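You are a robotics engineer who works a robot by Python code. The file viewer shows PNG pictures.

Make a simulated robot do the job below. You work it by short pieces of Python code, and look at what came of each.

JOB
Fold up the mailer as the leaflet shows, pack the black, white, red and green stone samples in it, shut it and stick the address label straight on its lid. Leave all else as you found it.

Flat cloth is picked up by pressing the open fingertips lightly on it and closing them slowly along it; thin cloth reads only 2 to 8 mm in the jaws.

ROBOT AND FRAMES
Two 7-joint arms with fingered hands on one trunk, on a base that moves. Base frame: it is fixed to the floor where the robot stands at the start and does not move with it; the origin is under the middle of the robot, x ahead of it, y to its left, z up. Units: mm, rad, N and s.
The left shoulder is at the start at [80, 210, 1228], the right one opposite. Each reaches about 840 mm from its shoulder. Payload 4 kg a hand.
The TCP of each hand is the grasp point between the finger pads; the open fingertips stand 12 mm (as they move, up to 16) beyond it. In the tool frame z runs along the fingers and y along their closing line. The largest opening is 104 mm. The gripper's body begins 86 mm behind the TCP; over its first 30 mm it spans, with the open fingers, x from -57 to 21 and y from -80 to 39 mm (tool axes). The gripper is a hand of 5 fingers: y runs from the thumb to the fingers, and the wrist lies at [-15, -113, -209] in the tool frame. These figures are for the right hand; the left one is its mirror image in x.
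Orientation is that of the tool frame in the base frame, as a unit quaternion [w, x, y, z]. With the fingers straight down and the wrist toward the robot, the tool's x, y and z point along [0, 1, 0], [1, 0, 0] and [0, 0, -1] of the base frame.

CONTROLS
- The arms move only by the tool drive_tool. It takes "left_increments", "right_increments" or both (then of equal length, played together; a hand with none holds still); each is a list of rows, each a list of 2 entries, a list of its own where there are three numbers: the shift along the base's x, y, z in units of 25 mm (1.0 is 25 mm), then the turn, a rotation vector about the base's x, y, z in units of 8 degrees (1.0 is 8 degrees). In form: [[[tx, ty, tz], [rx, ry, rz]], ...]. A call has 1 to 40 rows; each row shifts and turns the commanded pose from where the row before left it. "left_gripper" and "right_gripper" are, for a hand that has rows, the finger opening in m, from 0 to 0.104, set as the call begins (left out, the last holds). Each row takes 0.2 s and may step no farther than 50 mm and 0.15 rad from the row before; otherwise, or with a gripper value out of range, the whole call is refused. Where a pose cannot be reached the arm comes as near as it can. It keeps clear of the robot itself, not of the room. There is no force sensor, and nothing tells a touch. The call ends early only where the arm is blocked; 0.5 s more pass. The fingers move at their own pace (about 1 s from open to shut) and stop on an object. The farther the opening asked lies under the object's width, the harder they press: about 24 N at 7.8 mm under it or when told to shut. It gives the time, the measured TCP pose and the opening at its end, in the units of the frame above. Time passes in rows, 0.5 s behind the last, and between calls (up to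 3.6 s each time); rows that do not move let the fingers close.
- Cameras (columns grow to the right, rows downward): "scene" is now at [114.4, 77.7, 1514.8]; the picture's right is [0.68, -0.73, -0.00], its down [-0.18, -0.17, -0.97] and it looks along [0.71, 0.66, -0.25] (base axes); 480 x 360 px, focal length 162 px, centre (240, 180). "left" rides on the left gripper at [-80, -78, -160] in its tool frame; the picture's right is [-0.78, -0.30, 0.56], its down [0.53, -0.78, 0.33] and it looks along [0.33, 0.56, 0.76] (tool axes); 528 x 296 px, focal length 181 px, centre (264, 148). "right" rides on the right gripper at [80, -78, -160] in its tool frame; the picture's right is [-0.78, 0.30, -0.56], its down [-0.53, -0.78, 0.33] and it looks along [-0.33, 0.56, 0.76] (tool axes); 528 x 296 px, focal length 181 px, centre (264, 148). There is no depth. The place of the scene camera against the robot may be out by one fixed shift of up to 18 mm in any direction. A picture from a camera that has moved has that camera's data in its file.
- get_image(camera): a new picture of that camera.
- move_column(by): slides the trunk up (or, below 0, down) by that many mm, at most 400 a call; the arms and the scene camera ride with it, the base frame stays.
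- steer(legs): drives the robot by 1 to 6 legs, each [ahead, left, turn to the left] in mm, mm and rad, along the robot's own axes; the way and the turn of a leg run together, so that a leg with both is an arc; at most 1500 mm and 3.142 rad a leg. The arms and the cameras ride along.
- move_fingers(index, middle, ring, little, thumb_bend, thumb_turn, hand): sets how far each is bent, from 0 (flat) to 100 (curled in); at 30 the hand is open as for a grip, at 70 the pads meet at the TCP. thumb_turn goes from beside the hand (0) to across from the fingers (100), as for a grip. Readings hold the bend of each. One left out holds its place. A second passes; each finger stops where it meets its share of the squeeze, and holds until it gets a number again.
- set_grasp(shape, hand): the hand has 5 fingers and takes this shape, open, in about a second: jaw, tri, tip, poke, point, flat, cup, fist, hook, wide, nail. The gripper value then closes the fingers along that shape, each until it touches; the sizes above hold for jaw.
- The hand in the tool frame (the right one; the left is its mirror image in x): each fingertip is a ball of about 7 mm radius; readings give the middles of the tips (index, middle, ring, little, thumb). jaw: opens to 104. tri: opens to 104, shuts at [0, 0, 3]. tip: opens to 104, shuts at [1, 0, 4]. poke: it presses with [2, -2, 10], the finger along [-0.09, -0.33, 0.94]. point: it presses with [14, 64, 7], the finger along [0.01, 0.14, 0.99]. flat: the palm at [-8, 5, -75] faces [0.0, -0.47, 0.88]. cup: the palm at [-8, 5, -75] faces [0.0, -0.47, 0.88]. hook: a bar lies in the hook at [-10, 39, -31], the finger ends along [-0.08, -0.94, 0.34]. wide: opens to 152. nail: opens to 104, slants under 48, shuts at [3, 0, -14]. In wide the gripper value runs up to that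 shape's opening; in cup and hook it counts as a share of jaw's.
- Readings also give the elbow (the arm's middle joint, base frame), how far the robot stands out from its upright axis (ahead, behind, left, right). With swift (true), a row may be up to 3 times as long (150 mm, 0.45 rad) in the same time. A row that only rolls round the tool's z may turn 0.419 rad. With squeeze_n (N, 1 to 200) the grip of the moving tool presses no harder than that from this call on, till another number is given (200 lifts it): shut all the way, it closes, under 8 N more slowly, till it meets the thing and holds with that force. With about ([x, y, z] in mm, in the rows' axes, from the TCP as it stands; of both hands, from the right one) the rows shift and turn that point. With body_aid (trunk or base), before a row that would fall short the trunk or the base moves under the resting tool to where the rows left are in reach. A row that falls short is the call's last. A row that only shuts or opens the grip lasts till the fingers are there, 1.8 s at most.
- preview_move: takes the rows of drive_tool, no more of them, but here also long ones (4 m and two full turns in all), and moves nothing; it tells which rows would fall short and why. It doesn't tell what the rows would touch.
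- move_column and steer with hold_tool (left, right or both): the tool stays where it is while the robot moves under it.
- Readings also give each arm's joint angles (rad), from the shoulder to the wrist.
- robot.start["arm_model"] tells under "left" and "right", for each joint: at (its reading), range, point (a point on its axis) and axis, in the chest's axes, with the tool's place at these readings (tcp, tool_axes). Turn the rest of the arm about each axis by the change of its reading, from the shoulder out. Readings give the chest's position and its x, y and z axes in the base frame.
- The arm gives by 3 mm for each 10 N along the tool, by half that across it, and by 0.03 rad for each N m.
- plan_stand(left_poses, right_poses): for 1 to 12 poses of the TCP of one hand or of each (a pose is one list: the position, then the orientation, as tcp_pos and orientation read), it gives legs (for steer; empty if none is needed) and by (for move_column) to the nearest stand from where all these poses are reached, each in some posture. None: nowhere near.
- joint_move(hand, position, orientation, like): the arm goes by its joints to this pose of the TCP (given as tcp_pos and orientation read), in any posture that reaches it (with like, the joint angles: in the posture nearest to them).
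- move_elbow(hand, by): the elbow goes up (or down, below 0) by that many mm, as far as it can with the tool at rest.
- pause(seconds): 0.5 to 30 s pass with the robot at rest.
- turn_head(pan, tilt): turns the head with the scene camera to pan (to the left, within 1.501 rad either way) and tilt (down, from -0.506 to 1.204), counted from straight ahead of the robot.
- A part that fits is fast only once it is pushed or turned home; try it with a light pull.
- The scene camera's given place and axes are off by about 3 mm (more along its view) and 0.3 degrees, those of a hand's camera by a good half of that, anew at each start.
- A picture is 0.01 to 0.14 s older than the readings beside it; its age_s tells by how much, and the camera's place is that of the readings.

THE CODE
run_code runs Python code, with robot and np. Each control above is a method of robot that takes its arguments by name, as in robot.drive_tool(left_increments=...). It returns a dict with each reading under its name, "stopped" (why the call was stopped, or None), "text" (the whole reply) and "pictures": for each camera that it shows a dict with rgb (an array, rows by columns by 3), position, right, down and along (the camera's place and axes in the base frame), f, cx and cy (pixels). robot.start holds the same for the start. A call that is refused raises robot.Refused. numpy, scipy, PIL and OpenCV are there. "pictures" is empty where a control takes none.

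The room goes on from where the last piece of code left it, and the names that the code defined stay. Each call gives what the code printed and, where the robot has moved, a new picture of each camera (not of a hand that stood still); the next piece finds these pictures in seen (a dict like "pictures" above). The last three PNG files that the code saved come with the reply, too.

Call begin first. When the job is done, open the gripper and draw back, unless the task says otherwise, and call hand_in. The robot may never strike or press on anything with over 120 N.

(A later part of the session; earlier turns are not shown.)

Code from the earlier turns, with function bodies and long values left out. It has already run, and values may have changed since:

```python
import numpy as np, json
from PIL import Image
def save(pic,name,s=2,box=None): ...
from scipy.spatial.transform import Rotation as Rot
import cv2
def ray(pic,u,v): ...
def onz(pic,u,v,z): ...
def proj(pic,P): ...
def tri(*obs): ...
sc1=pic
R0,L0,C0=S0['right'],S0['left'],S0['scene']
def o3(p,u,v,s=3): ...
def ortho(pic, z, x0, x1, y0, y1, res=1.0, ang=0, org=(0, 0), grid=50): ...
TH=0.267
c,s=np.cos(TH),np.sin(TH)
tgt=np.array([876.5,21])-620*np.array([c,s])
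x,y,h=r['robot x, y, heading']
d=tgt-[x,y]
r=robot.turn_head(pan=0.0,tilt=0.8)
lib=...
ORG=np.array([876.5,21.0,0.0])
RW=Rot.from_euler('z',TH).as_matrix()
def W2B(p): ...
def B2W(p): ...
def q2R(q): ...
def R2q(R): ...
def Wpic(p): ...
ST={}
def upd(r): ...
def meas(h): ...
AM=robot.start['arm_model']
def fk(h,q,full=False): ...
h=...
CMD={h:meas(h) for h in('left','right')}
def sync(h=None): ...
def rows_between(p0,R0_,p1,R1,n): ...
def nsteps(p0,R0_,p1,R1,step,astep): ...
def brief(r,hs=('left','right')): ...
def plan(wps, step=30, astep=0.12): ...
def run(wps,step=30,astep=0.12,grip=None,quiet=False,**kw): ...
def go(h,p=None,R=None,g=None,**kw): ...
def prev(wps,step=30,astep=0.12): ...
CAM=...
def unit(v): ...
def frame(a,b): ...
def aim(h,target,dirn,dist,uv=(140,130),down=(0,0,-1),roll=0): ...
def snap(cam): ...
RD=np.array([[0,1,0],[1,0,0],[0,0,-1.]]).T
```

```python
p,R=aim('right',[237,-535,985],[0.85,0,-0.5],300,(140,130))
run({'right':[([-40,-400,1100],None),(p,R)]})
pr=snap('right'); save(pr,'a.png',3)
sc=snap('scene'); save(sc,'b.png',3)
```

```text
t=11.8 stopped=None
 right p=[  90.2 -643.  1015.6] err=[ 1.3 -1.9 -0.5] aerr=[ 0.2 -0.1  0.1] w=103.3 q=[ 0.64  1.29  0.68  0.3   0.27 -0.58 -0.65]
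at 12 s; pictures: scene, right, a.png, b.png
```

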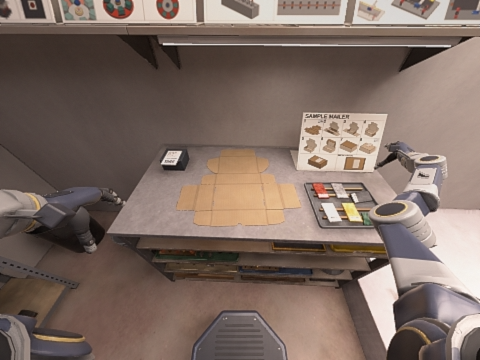

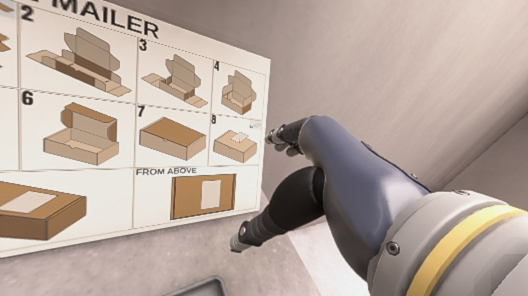

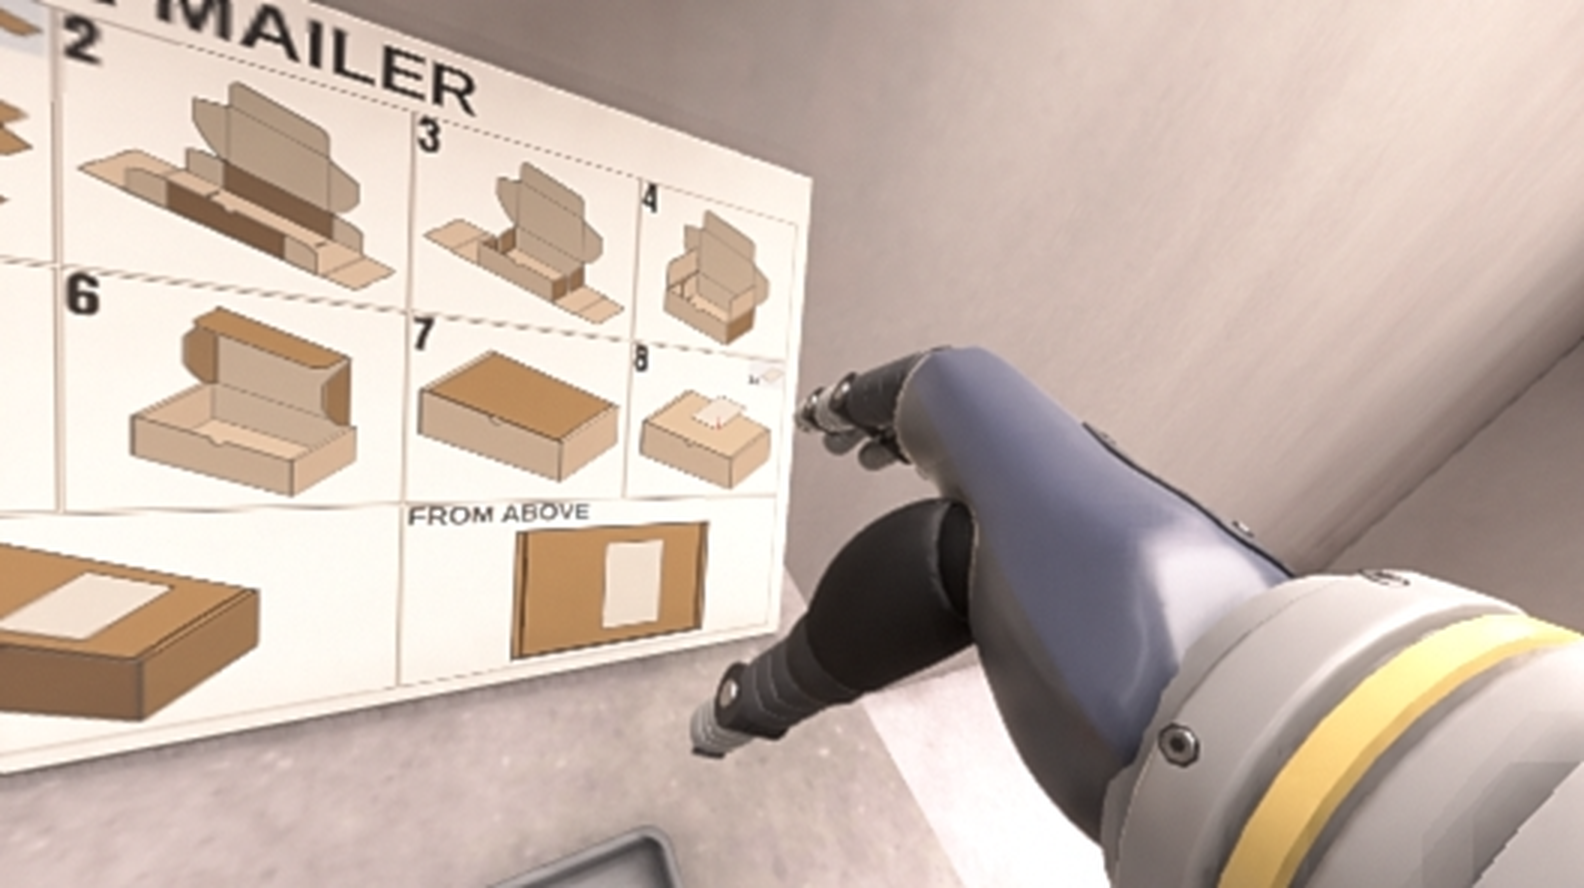

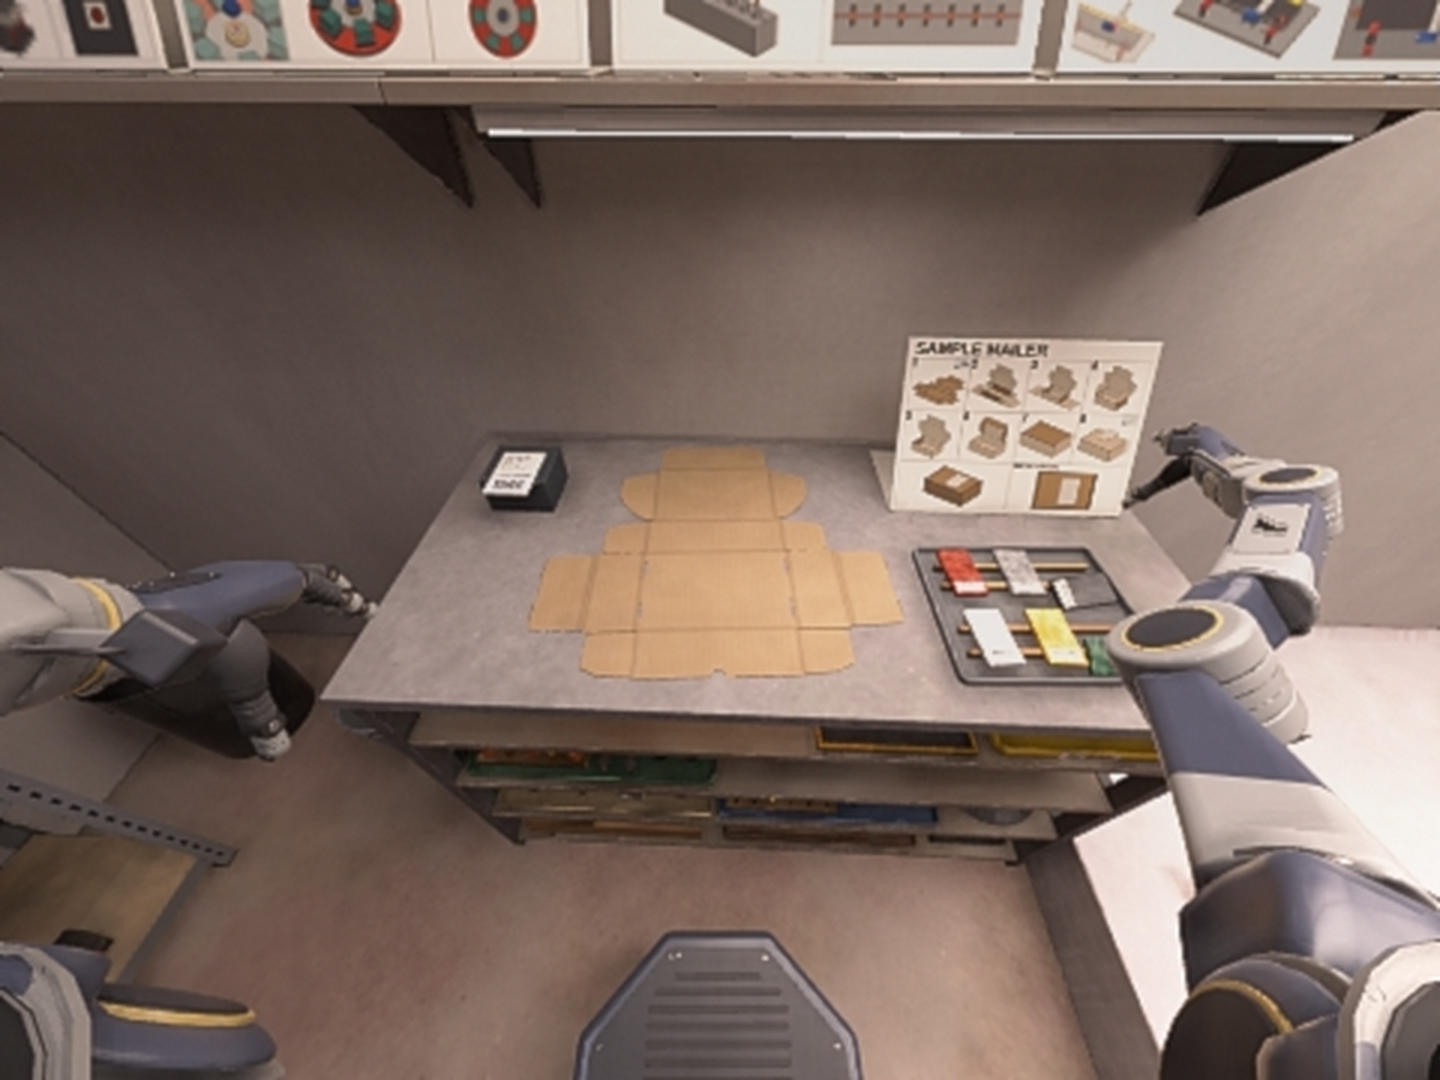

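```python
sc_flat=sc
def rect_leaf(pic,res=0.3):
    # plane through leaflet
    o=np.array([176,-320,850.]); ex=np.array([-0.02,-1,0]); ez=unit([125,0,268])
    us=np.arange(-10,450,res); vs=np.arange(310,-10,-res)
    V,U=np.meshgrid(vs,us,indexing='ij'); P=o+U[...,None]*ex+V[...,None]*ez
    uv=proj(pic,P.reshape(-1,3)).reshape(U.shape+(2,)).astype(np.float32)
    return cv2.remap(np.asarray(pic['rgb']).astype(np.uint8),uv[...,0]-.5,uv[...,1]-.5,cv2.INTER_CUBIC)
p,R=aim('right',[255,-400,1020],[0.85,0,-0.5],235,(130,130))
go('right',p,R); pa=snap('right'); Image.fromarray(rect_leaf(pa)).save('a.png')
p,R=aim('right',[255,-650,1020],[0.85,-0.15,-0.5],245,(110,130))
print(p); prev({'right':[(p,R)]})
```

```text
t=14.0 stopped=None
 right p=[ 160.7 -515.  1018.9] err=[ 0.8 -3.2 -1.9] aerr=[-0.3  0.3  0. ] w=103.3 q=[ 0.3   1.18  0.64  0.53 -0.1  -0.48 -0.18]
[ 125.764 -751.264 1030.182]
right hand would fall short: row 1 (row 1: joint 4 at its end (1 is at the shoulder); short by 141.0 mm and 0.122 rad; no clear posture reaches the last pose from here; it does with the base 200.0 mm ahead and 0.0 to the left; with body_aid the robot looks for a place from which the rows are in reach)
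right
at 14 s; pictures: scene, right, a.png
```

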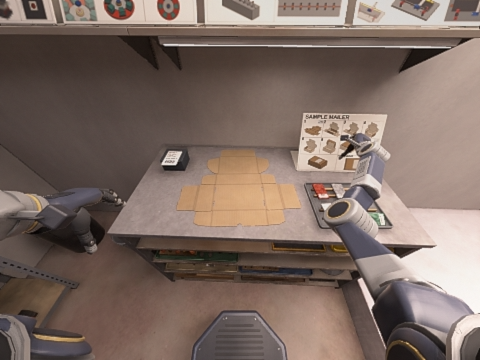

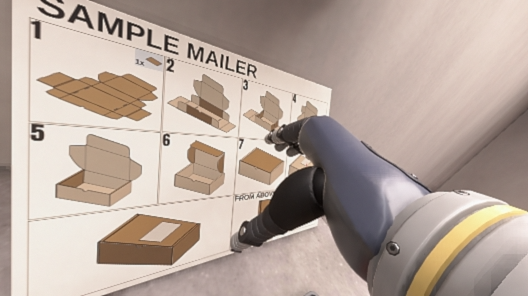

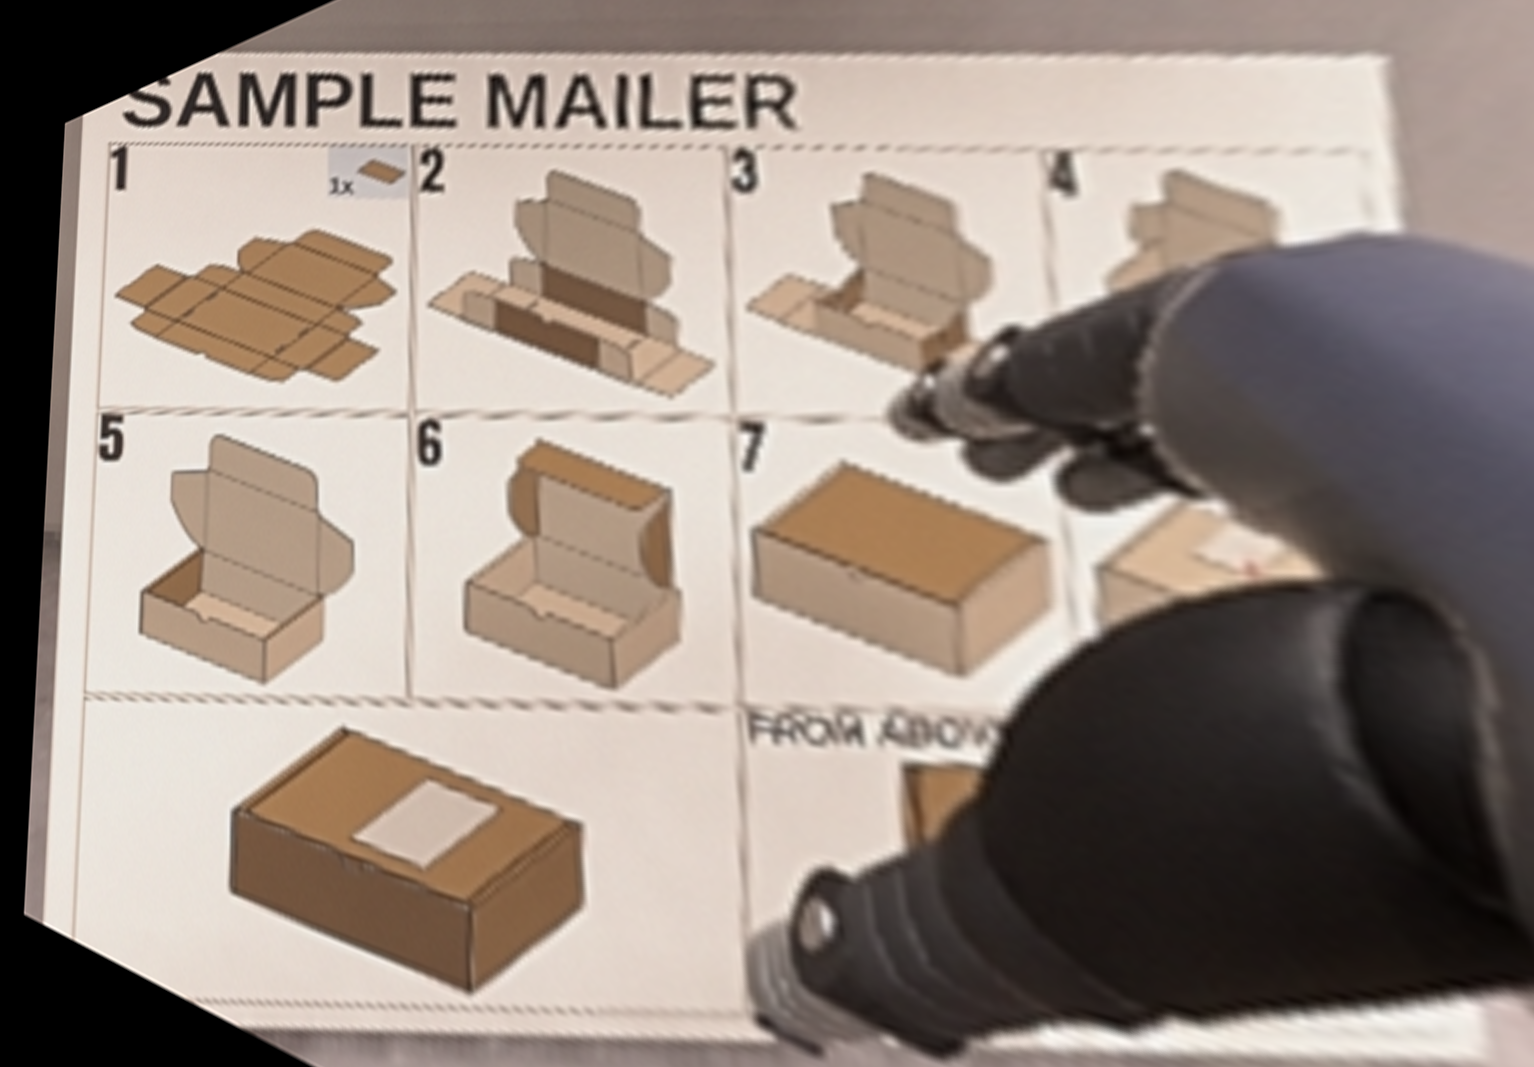

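```python
Image.fromarray(rect_leaf(pr)).save('a.png')
def Rz(a): return Rot.from_euler('z',a,degrees=True).as_matrix()
def Ry(a): return Rot.from_euler('y',a,degrees=True).as_matrix()
def Rx(a): return Rot.from_euler('x',a,degrees=True).as_matrix()
run({'right':[([60,-515,1040],None),([-30,-600,1010],Ry(-10)@RD)]})
pt=snap('right'); Image.fromarray(ortho(pt,870,-200,200,-750,-280,0.4,grid=50)).save('b.png')
```

```text
t=16.7 stopped=None
 right p=[ -30.9 -600.6 1008.8] err=[-0.9 -0.6 -1.2] aerr=[-0.1 -0.1  0.2] w=103.3 q=[ 0.67  1.19  0.49  0.72  0.22 -1.37 -0.99]
at 17 s; pictures: scene, right, a.png, b.png
```

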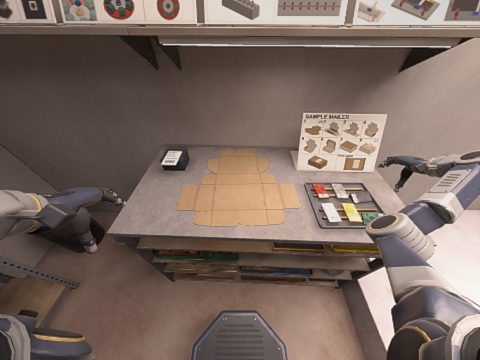

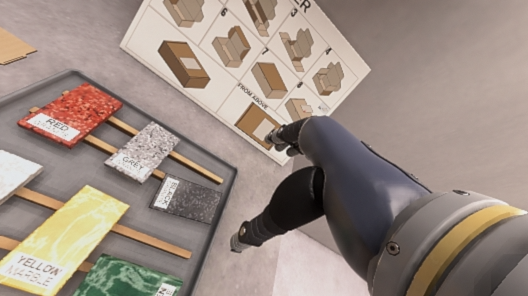

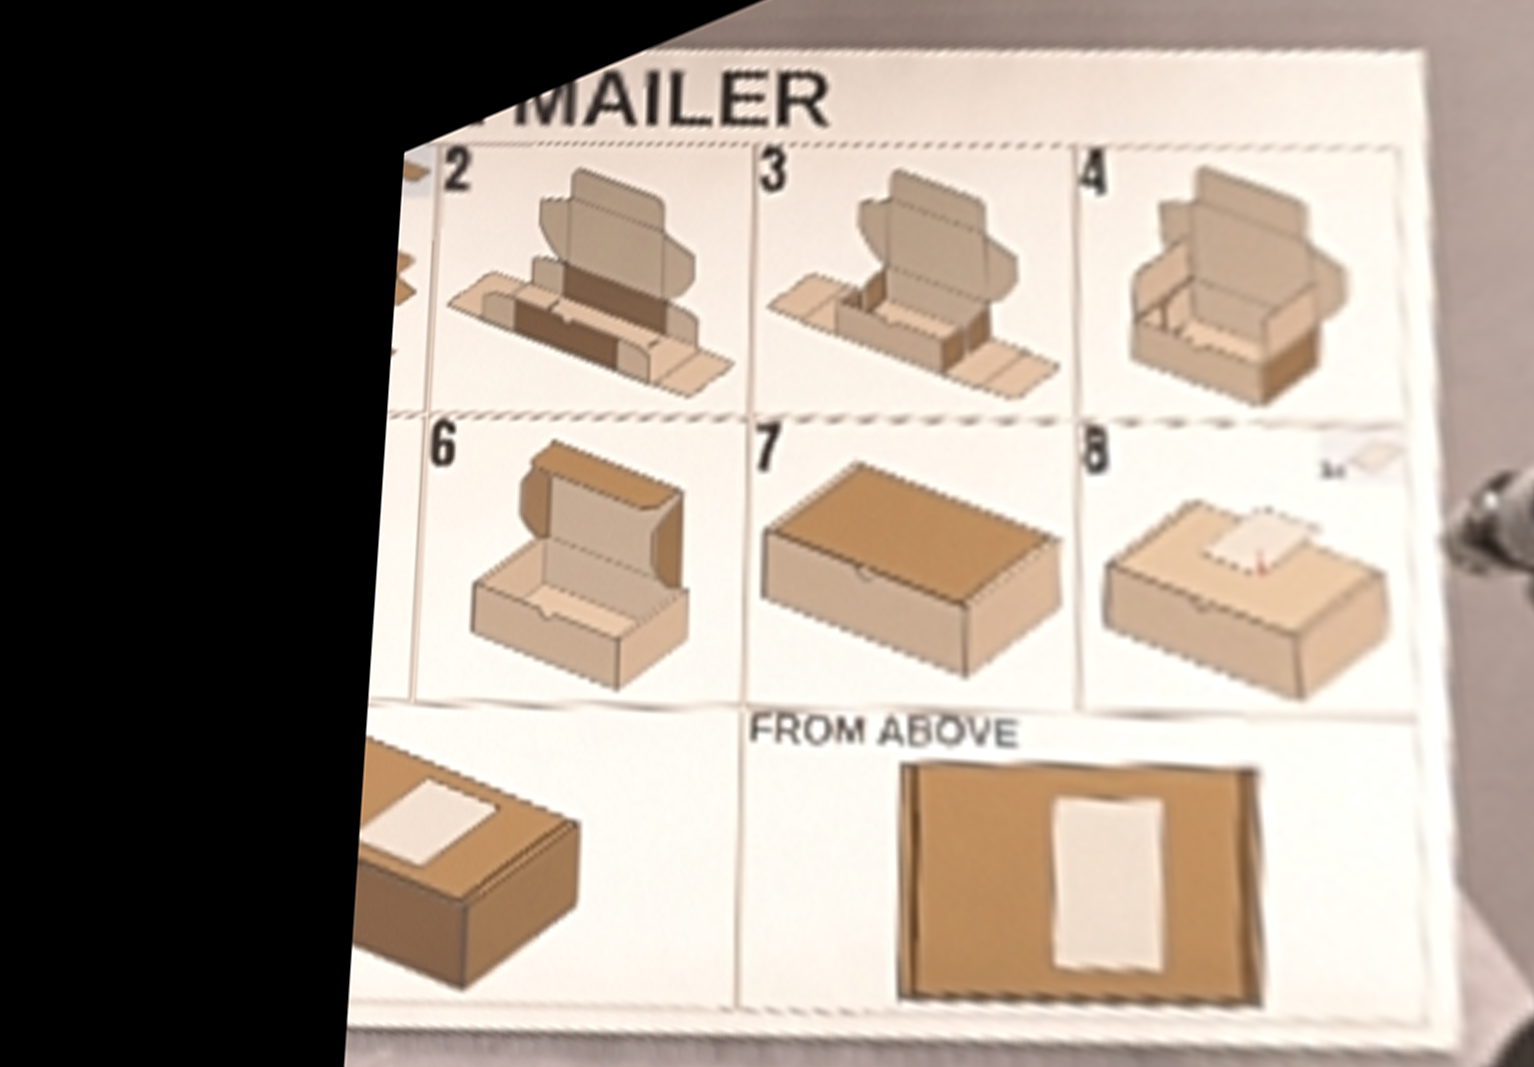

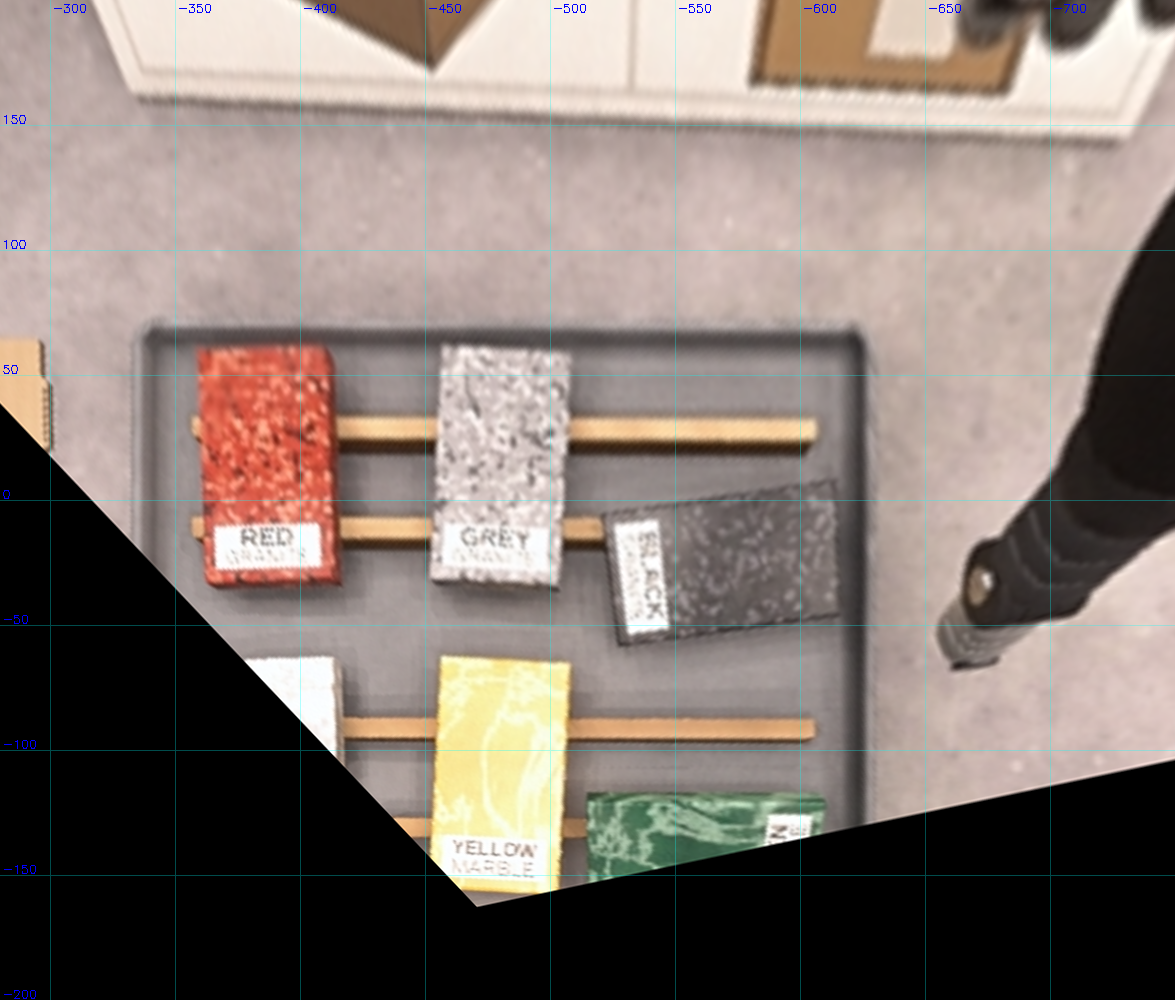

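```python
run({'right':[([-130,-560,1020],None)]}); pt2=snap('right')
run({'right':[([-30,-260,1020],None)]}); b1=snap('right')
Image.fromarray(ortho(b1,851,-220,430,-330,330,0.6,grid=50)).save('a.png')
run({'right':[([-30,-20,1020],None)]}); b2=snap('right')
Image.fromarray(ortho(b2,851,-220,430,-330,330,0.6,grid=50)).save('b.png')
Image.fromarray(ortho(sc_flat,851,-220,430,-330,330,0.6,grid=50)).save('c.png')
```

```text
t=18.0 stopped=None
 right p=[-127.8 -562.1 1019.6] err=[ 2.2 -2.1 -0.4] aerr=[-0.2 -0.2  0.1] w=103.3 q=[ 0.62  0.95  0.56  1.3   0.26 -1.72 -0.98]
t=21.1 stopped=None
 right p=[ -32.1 -262.8 1019.1] err=[-2.1 -2.8 -0.9] aerr=[-0.1 -0.2  0. ] w=103.3 q=[-0.08  0.7   0.36  1.69 -0.01 -1.55 -0.31]
t=23.3 stopped=None
 right p=[ -31.9  -20.8 1019.2] err=[-1.9 -0.8 -0.8] aerr=[-0.1 -0.2  0. ] w=103.3 q=[-0.54  0.75  0.14  1.55 -0.38 -1.49  0.26]
at 23 s; pictures: scene, right, a.png, b.png, c.png
```

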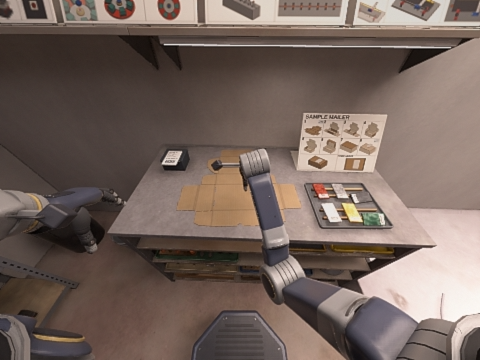

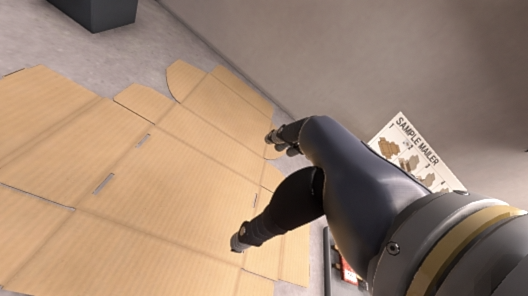

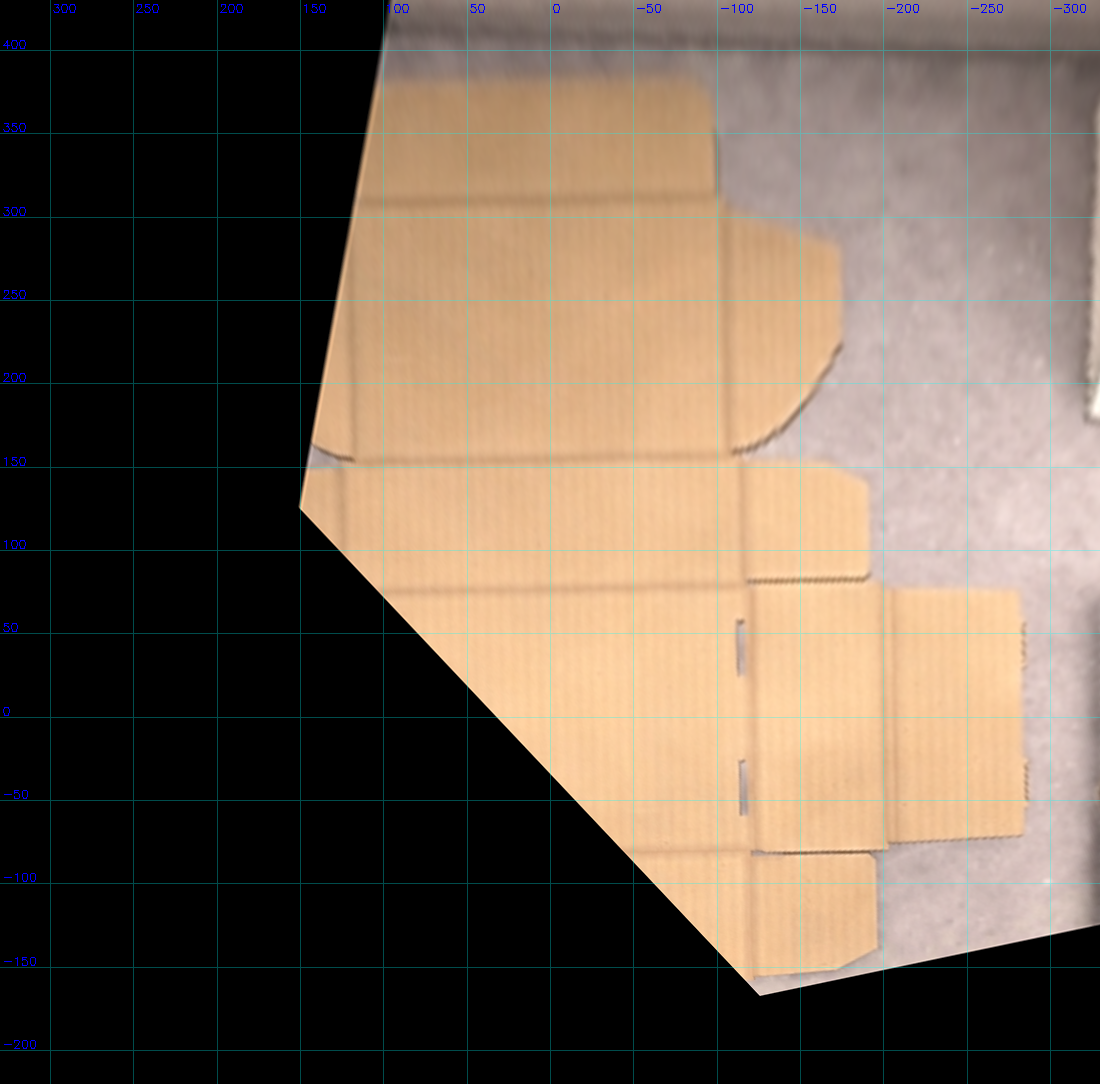

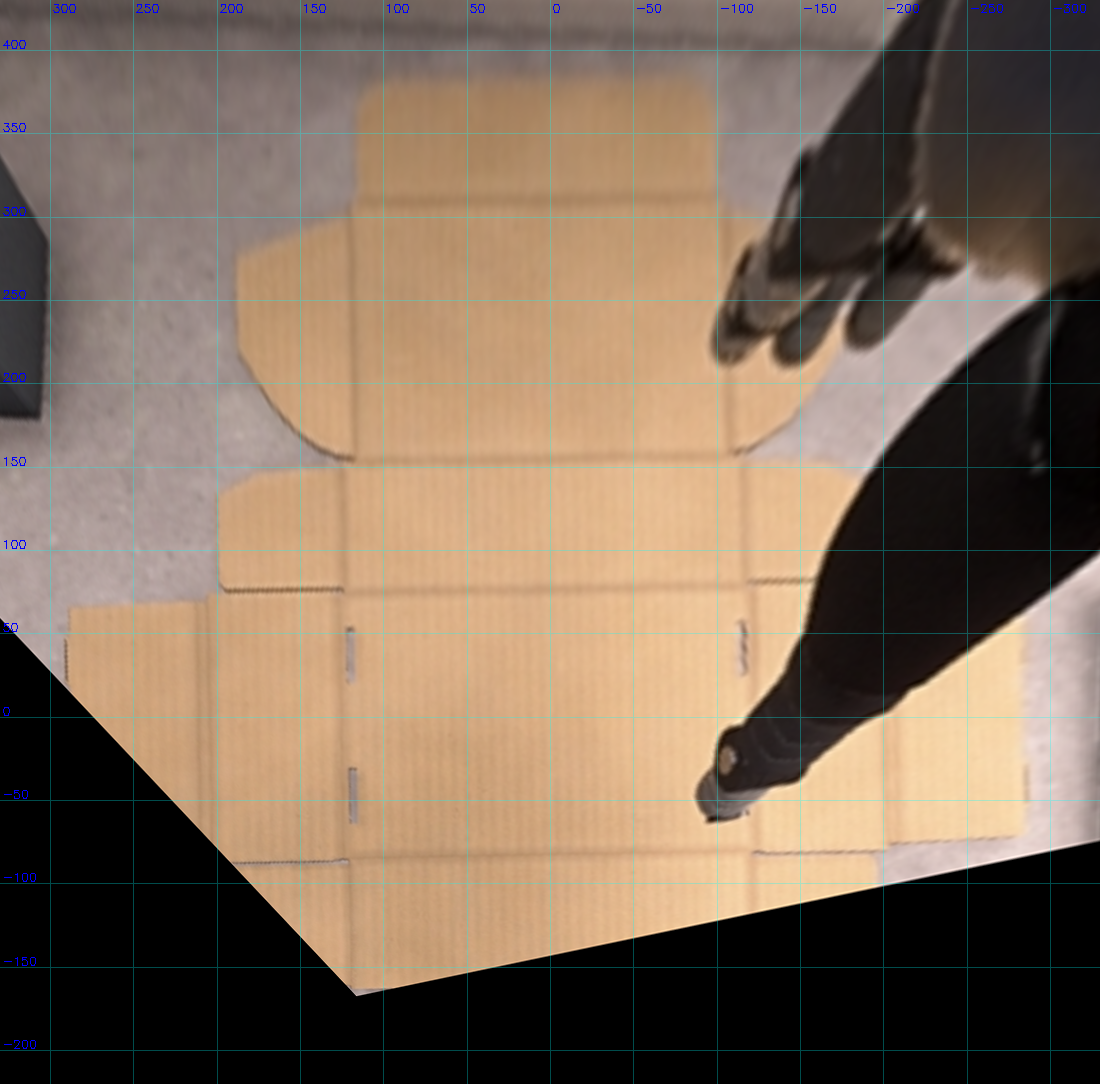

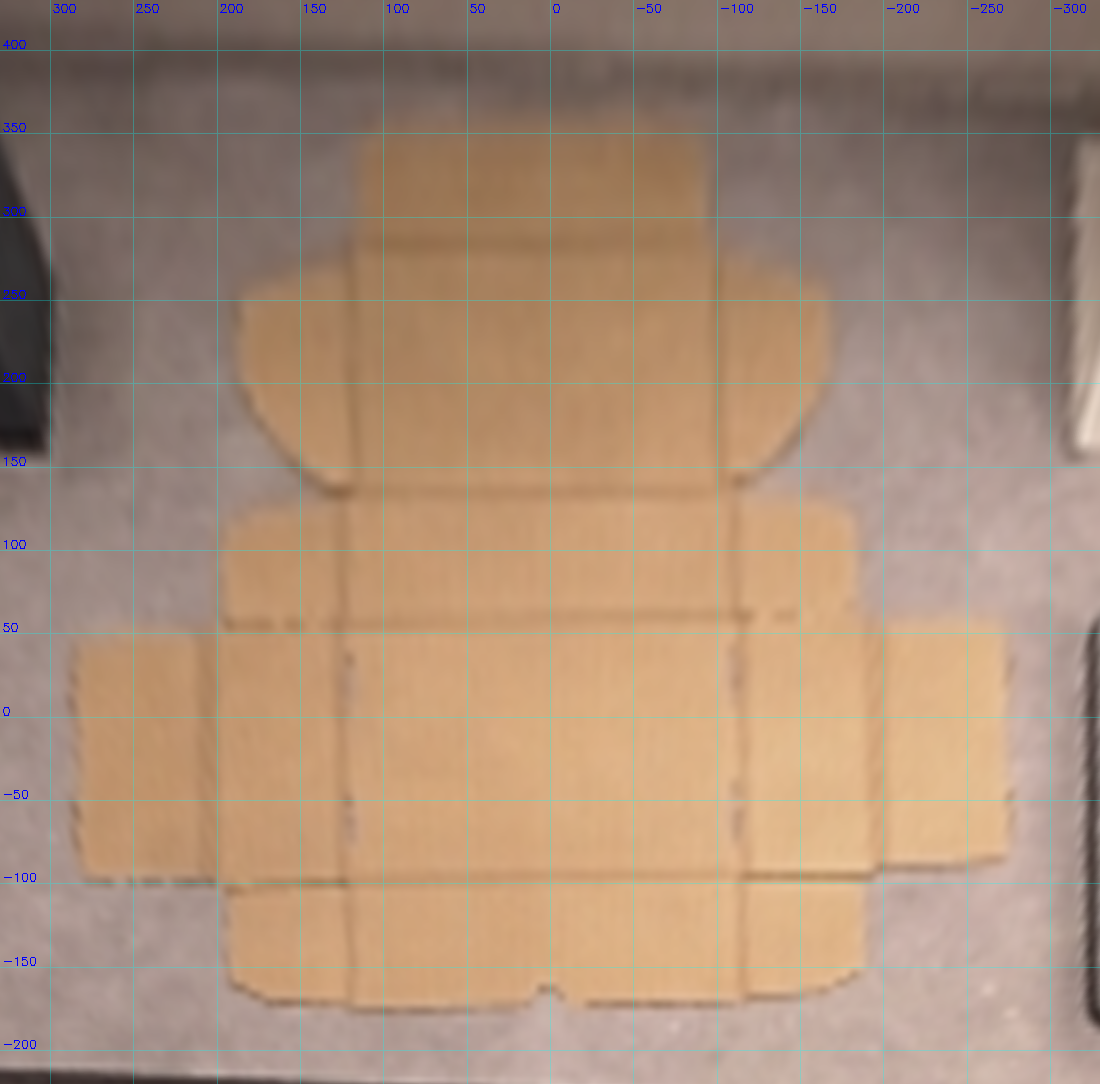

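```python
def ik(h,p,R,q0,w0=0.02,lim=0.05):
    rg=np.array(AM[h]['range']); lo,hi=rg[:,0]+lim,rg[:,1]-lim
    q0=np.array(q0,float)
    def f(q):
        a,b=fk(h,q); return np.r_[(a-p)/100,Rot.from_matrix(b@R.T).as_rotvec(),w0*(q-q0)]
    s=least_squares(f,np.clip(q0,lo+1e-3,hi-1e-3),bounds=(lo,hi))
    e=f(s.x); return s.x,np.linalg.norm(e[:3])*100,np.degrees(np.linalg.norm(e[3:6]))
print(fk('left',ST['right_joint angles'],True))
def jmove(h,p,R,like=None):
    kw={} if like is None else {'like':[float(x) for x in like]}
    r=upd(robot.joint_move(hand=h,position=W2B(p).tolist(),orientation=R2q(RW@R),**kw)); CMD[h]=(np.array(p,float),R); brief(r,[h]); return r
print(ik('left',np.array([-100,300,1080]),RD,[0,0.8,0.3,1.6,0,-1.5,-0.3]))
go('right',[-60,-250,1050],RD)
# calibrate scene camera shift from blank corners
pts={'notch':None}
```

```text
(array([ -34.378,   22.271, 1021.05 ]), array([[ 0.007,  0.984,  0.18 ],
       [ 1.   , -0.008,  0.001],
       [ 0.002,  0.18 , -0.984]]), [array([-544.851,  210.984, 1298.409]), array([-544.864,  210.956, 1228.409]), array([-492.498,  179.277, 1162.45 ]), array([-384.366,  110.552,  994.882]), array([-327.778,   92.059, 1072.764]), array([-183.538,   38.022, 1206.58 ]), array([-132.033,   37.747, 1159.142])])
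(array([-0.198,  1.009,  0.666,  1.757, -0.35 , -1.957, -0.628]), np.float64(0.06413382724880931), np.float64(0.07466212930764218))
t=25.5 stopped=None
 right p=[ -58.4 -253.  1051.9] err=[ 1.6 -3.   1.9] aerr=[ 0.1 -0.2  0.2] w=103.3 q=[-0.08  0.86  0.33  1.66 -0.11 -1.84 -0.29]
at 26 s; pictures: scene, right
```

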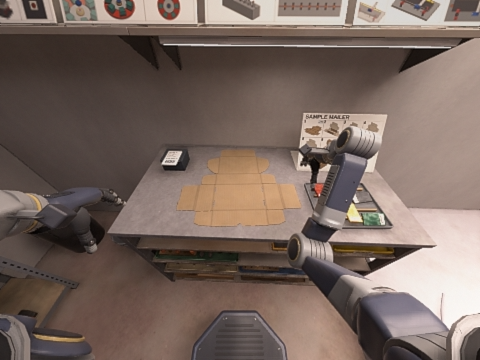

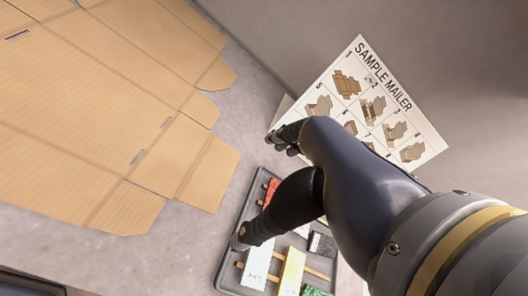

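```python
try:
    jmove('left',[-60,250,1080],RD,like=[-0.08,0.86,0.33,1.66,-0.11,-1.84,-0.29])
except robot.Refused as e: print('ref',e)
r=upd(robot.set_grasp(shape='nail',hand='right')); print(r['right_fingertips'],r['right_bend'],r['right_grip_width'])
for g in(60,48,30,15,0):
    r=run({'right':[(None,None)]},grip={'right':g},quiet=True); print(g,r['right_fingertips'],r['right_bend'],r['right_grip_width'])
    if g==30: n30=snap('right')
    if g==0: n0=snap('right')
save(n30,'a.png',5,(200,90,400,280)); save(n0,'b.png',5,(200,90,400,280))
```

```text
ref it found no way there; nothing moved
[[0.6, 58.2, 3.4], [-9.4, -3.0, -46.2], [-24.8, -7.5, -53.0], [-36.9, -10.0, -57.2], [0.1, -58.9, 1.7]] [31.0, 92.0, 93.0, 93.0, 30.0, 97.0] 103.4
60 [[-0.1, 37.3, -5.1], [-8.4, -3.5, -47.4], [-25.0, -7.5, -55.1], [-35.8, -7.5, -61.6], [-0.6, -38.2, -5.3]] [50.0, 93.0, 95.0, 96.0, 38.0, 100.0] 60.5
48 [[1.0, 30.4, -14.4], [-8.4, -3.5, -47.4], [-24.9, -7.2, -55.6], [-35.9, -8.9, -61.2], [1.5, -32.3, -14.6]] [60.0, 93.0, 95.0, 96.0, 38.0, 100.0] 47.8
30 [[2.8, 20.8, -13.9], [-8.4, -3.5, -47.4], [-24.7, -6.8, -55.8], [-35.9, -8.8, -61.4], [2.1, -22.0, -15.3]] [71.0, 93.0, 95.0, 96.0, 50.0, 100.0] 28.8
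15 [[4.5, 12.3, -14.1], [-7.9, -4.4, -48.0], [-24.7, -6.8, -55.8], [-37.0, -8.3, -62.4], [2.4, -15.3, -16.1]] [74.0, 94.0, 96.0, 97.0, 50.0, 100.0] 14.4
0 [[4.1, 4.4, -12.8], [-8.0, -4.1, -47.0], [-24.9, -7.4, -55.2], [-35.8, -8.4, -62.9], [2.2, -9.1, -15.1]] [76.0, 93.0, 95.0, 96.0, 50.0, 100.0] 0.0
at 33 s; pictures: scene, right, a.png, b.png
```

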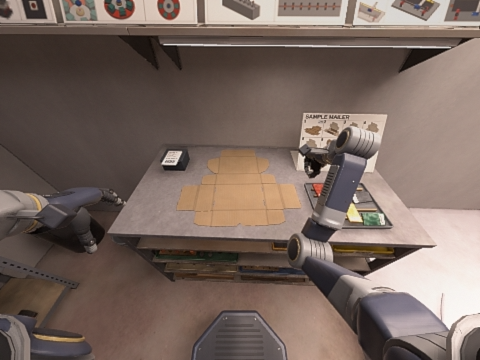

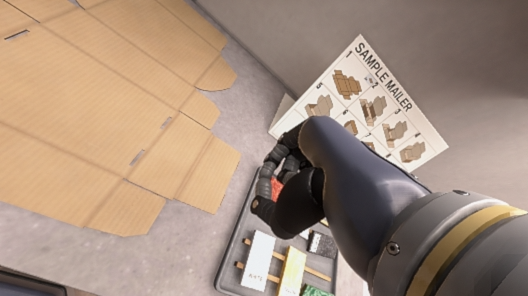

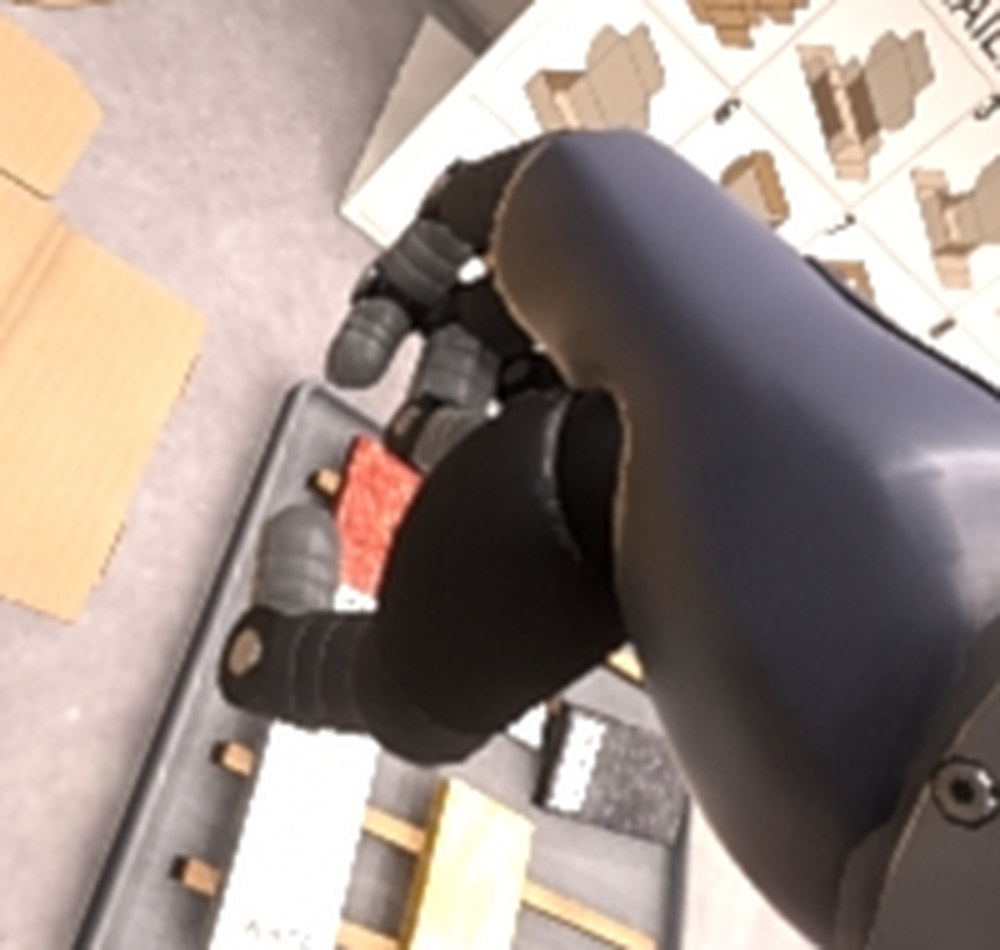

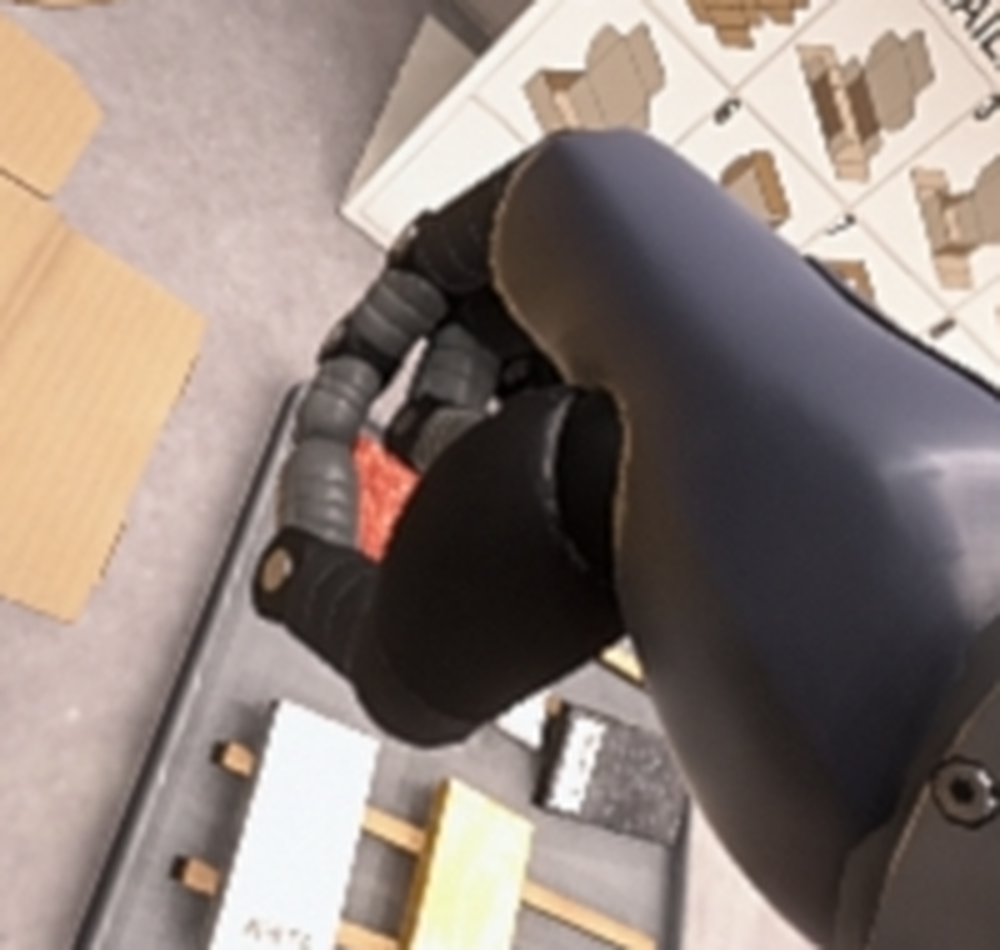

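```python
q0=np.array(ST['left_joint angles']); q1=np.array([-0.1,0.86,0.5,1.9,0.1,-1.84,-0.4])
for a in np.linspace(0,1,11):
    q=q0+(q1-q0)*a; p,R,pts=fk('left',q,True); print(round(a,1),np.round(q,2),np.round(p),np.round(R[:,2],2),np.round(pts[3]))
```

```text
0.0 [-1.7  -1.16  2.48  2.32  1.4  -1.99  0.51] [-301.  313. 1122.] [-0.  0. -1.] [-521.  478. 1094.]
0.1 [-1.54 -0.96  2.29  2.27  1.27 -1.98  0.42] [-316.  334. 1060.] [-0.13 -0.12 -0.98] [-566.  448. 1045.]
0.2 [-1.38 -0.76  2.09  2.23  1.14 -1.96  0.33] [-333.  333. 1001.] [-0.23 -0.25 -0.94] [-599.  402. 1003.]
0.3 [-1.22 -0.55  1.89  2.19  1.01 -1.94  0.24] [-344.  311.  950.] [-0.28 -0.37 -0.88] [-614.  347.  970.]
0.4 [-1.06 -0.35  1.69  2.15  0.88 -1.93  0.14] [-340.  274.  914.] [-0.3  -0.47 -0.83] [-611.  289.  946.]
0.5 [-0.9  -0.15  1.49  2.11  0.75 -1.92  0.05] [-318.  233.  898.] [-0.29 -0.53 -0.8 ] [-589.  235.  932.]
0.6 [-0.74  0.05  1.29  2.07  0.62 -1.9  -0.04] [-278.  198.  902.] [-0.24 -0.55 -0.8 ] [-550.  190.  929.]
0.7 [-0.58  0.25  1.1   2.02  0.49 -1.88 -0.13] [-225.  179.  928.] [-0.15 -0.54 -0.83] [-499.  159.  936.]
0.8 [-0.42  0.46  0.9   1.98  0.36 -1.87 -0.22] [-168.  182.  974.] [-0.03 -0.47 -0.88] [-441.  147.  954.]
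0.9 [-0.26  0.66  0.7   1.94  0.23 -1.86 -0.31] [-116.  209. 1038.] [ 0.13 -0.33 -0.93] [-383.  154.  982.]
1.0 [-0.1   0.86  0.5   1.9   0.1  -1.84 -0.4 ] [ -79.  256. 1117.] [ 0.29 -0.12 -0.95] [-331.  179. 1019.]
at 33 s; pictures: none, as the robot has not moved
```

```python
r=upd(robot.move_column(by=150)); sync()
for a in(0.25,0.5,0.75,1.0):
    q=q0+(q1-q0)*a; p,R=fk('left',q)
    try: jmove('left',p,R,like=q)
    except robot.Refused as e: print('ref',a,e); break
print(ST['chest position'])
```

```text
t=37.7 stopped=None
 left p=[-340.   325.  1122.3] err=[-1.5  0.4  0.4] aerr=[-0.   0.1 -0.1] w=103.7 q=[-1.2  -0.85  1.8   2.22  1.2  -1.76  0.37]
t=39.5 stopped=None
 left p=[-317.3  233.2 1049.5] err=[0.3 0.1 1.6] aerr=[-0.   0.4  0.1] w=103.7 q=[-0.98 -0.35  1.45  2.12  0.9  -1.78  0.2 ]
t=41.9 stopped=None
 left p=[-195.7  178.2 1099.2] err=[0.8 0.4 1.1] aerr=[-0.  -0.  -0.3] w=103.7 q=[-0.5   0.35  0.99  2.02  0.43 -1.88 -0.16]
t=44.5 stopped=None
 left p=[ -76.7  254.3 1266.8] err=[ 0.3 -0.7 -0.3] aerr=[-0.   0.   0.2] w=103.7 q=[-0.59  1.4   1.22  1.91 -0.56 -1.69 -1.06]
[277.5, -141.8, 1374.4]
at 45 s; pictures: scene, right, left
```

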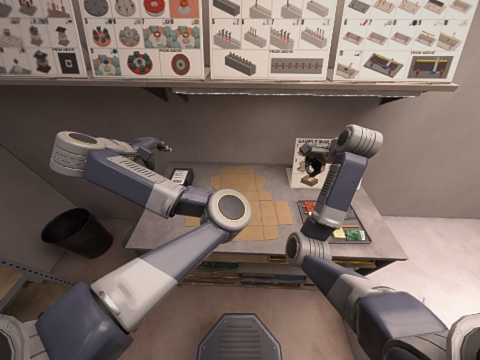

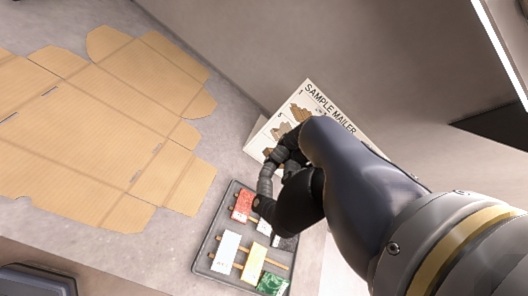

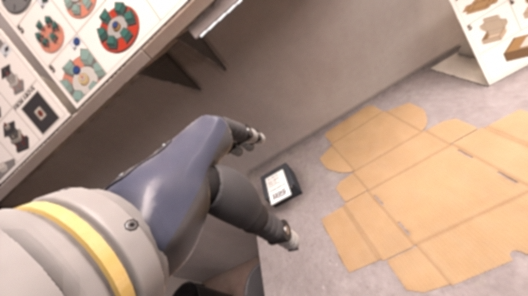

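```python
sc_hi=Wpic(seen['scene']); l_hi=Wpic(seen['left']); r_hi=Wpic(seen['right'])
im=ortho(b1,851,-170,170,-300,-80,0.25,ang=np.radians(1.0),org=(-3,2),grid=20); Image.fromarray(im).save('a.png')
im=ortho(b2,851,-170,170,80,300,0.25,ang=np.radians(1.0),org=(-3,2),grid=20); Image.fromarray(im).save('b.png')
im=ortho(b2,851,140,400,-200,200,0.3,ang=np.radians(1.0),org=(-3,2),grid=20); Image.fromarray(im).save('c.png')
```

```text
at 45 s; pictures: a.png, b.png, c.png
```

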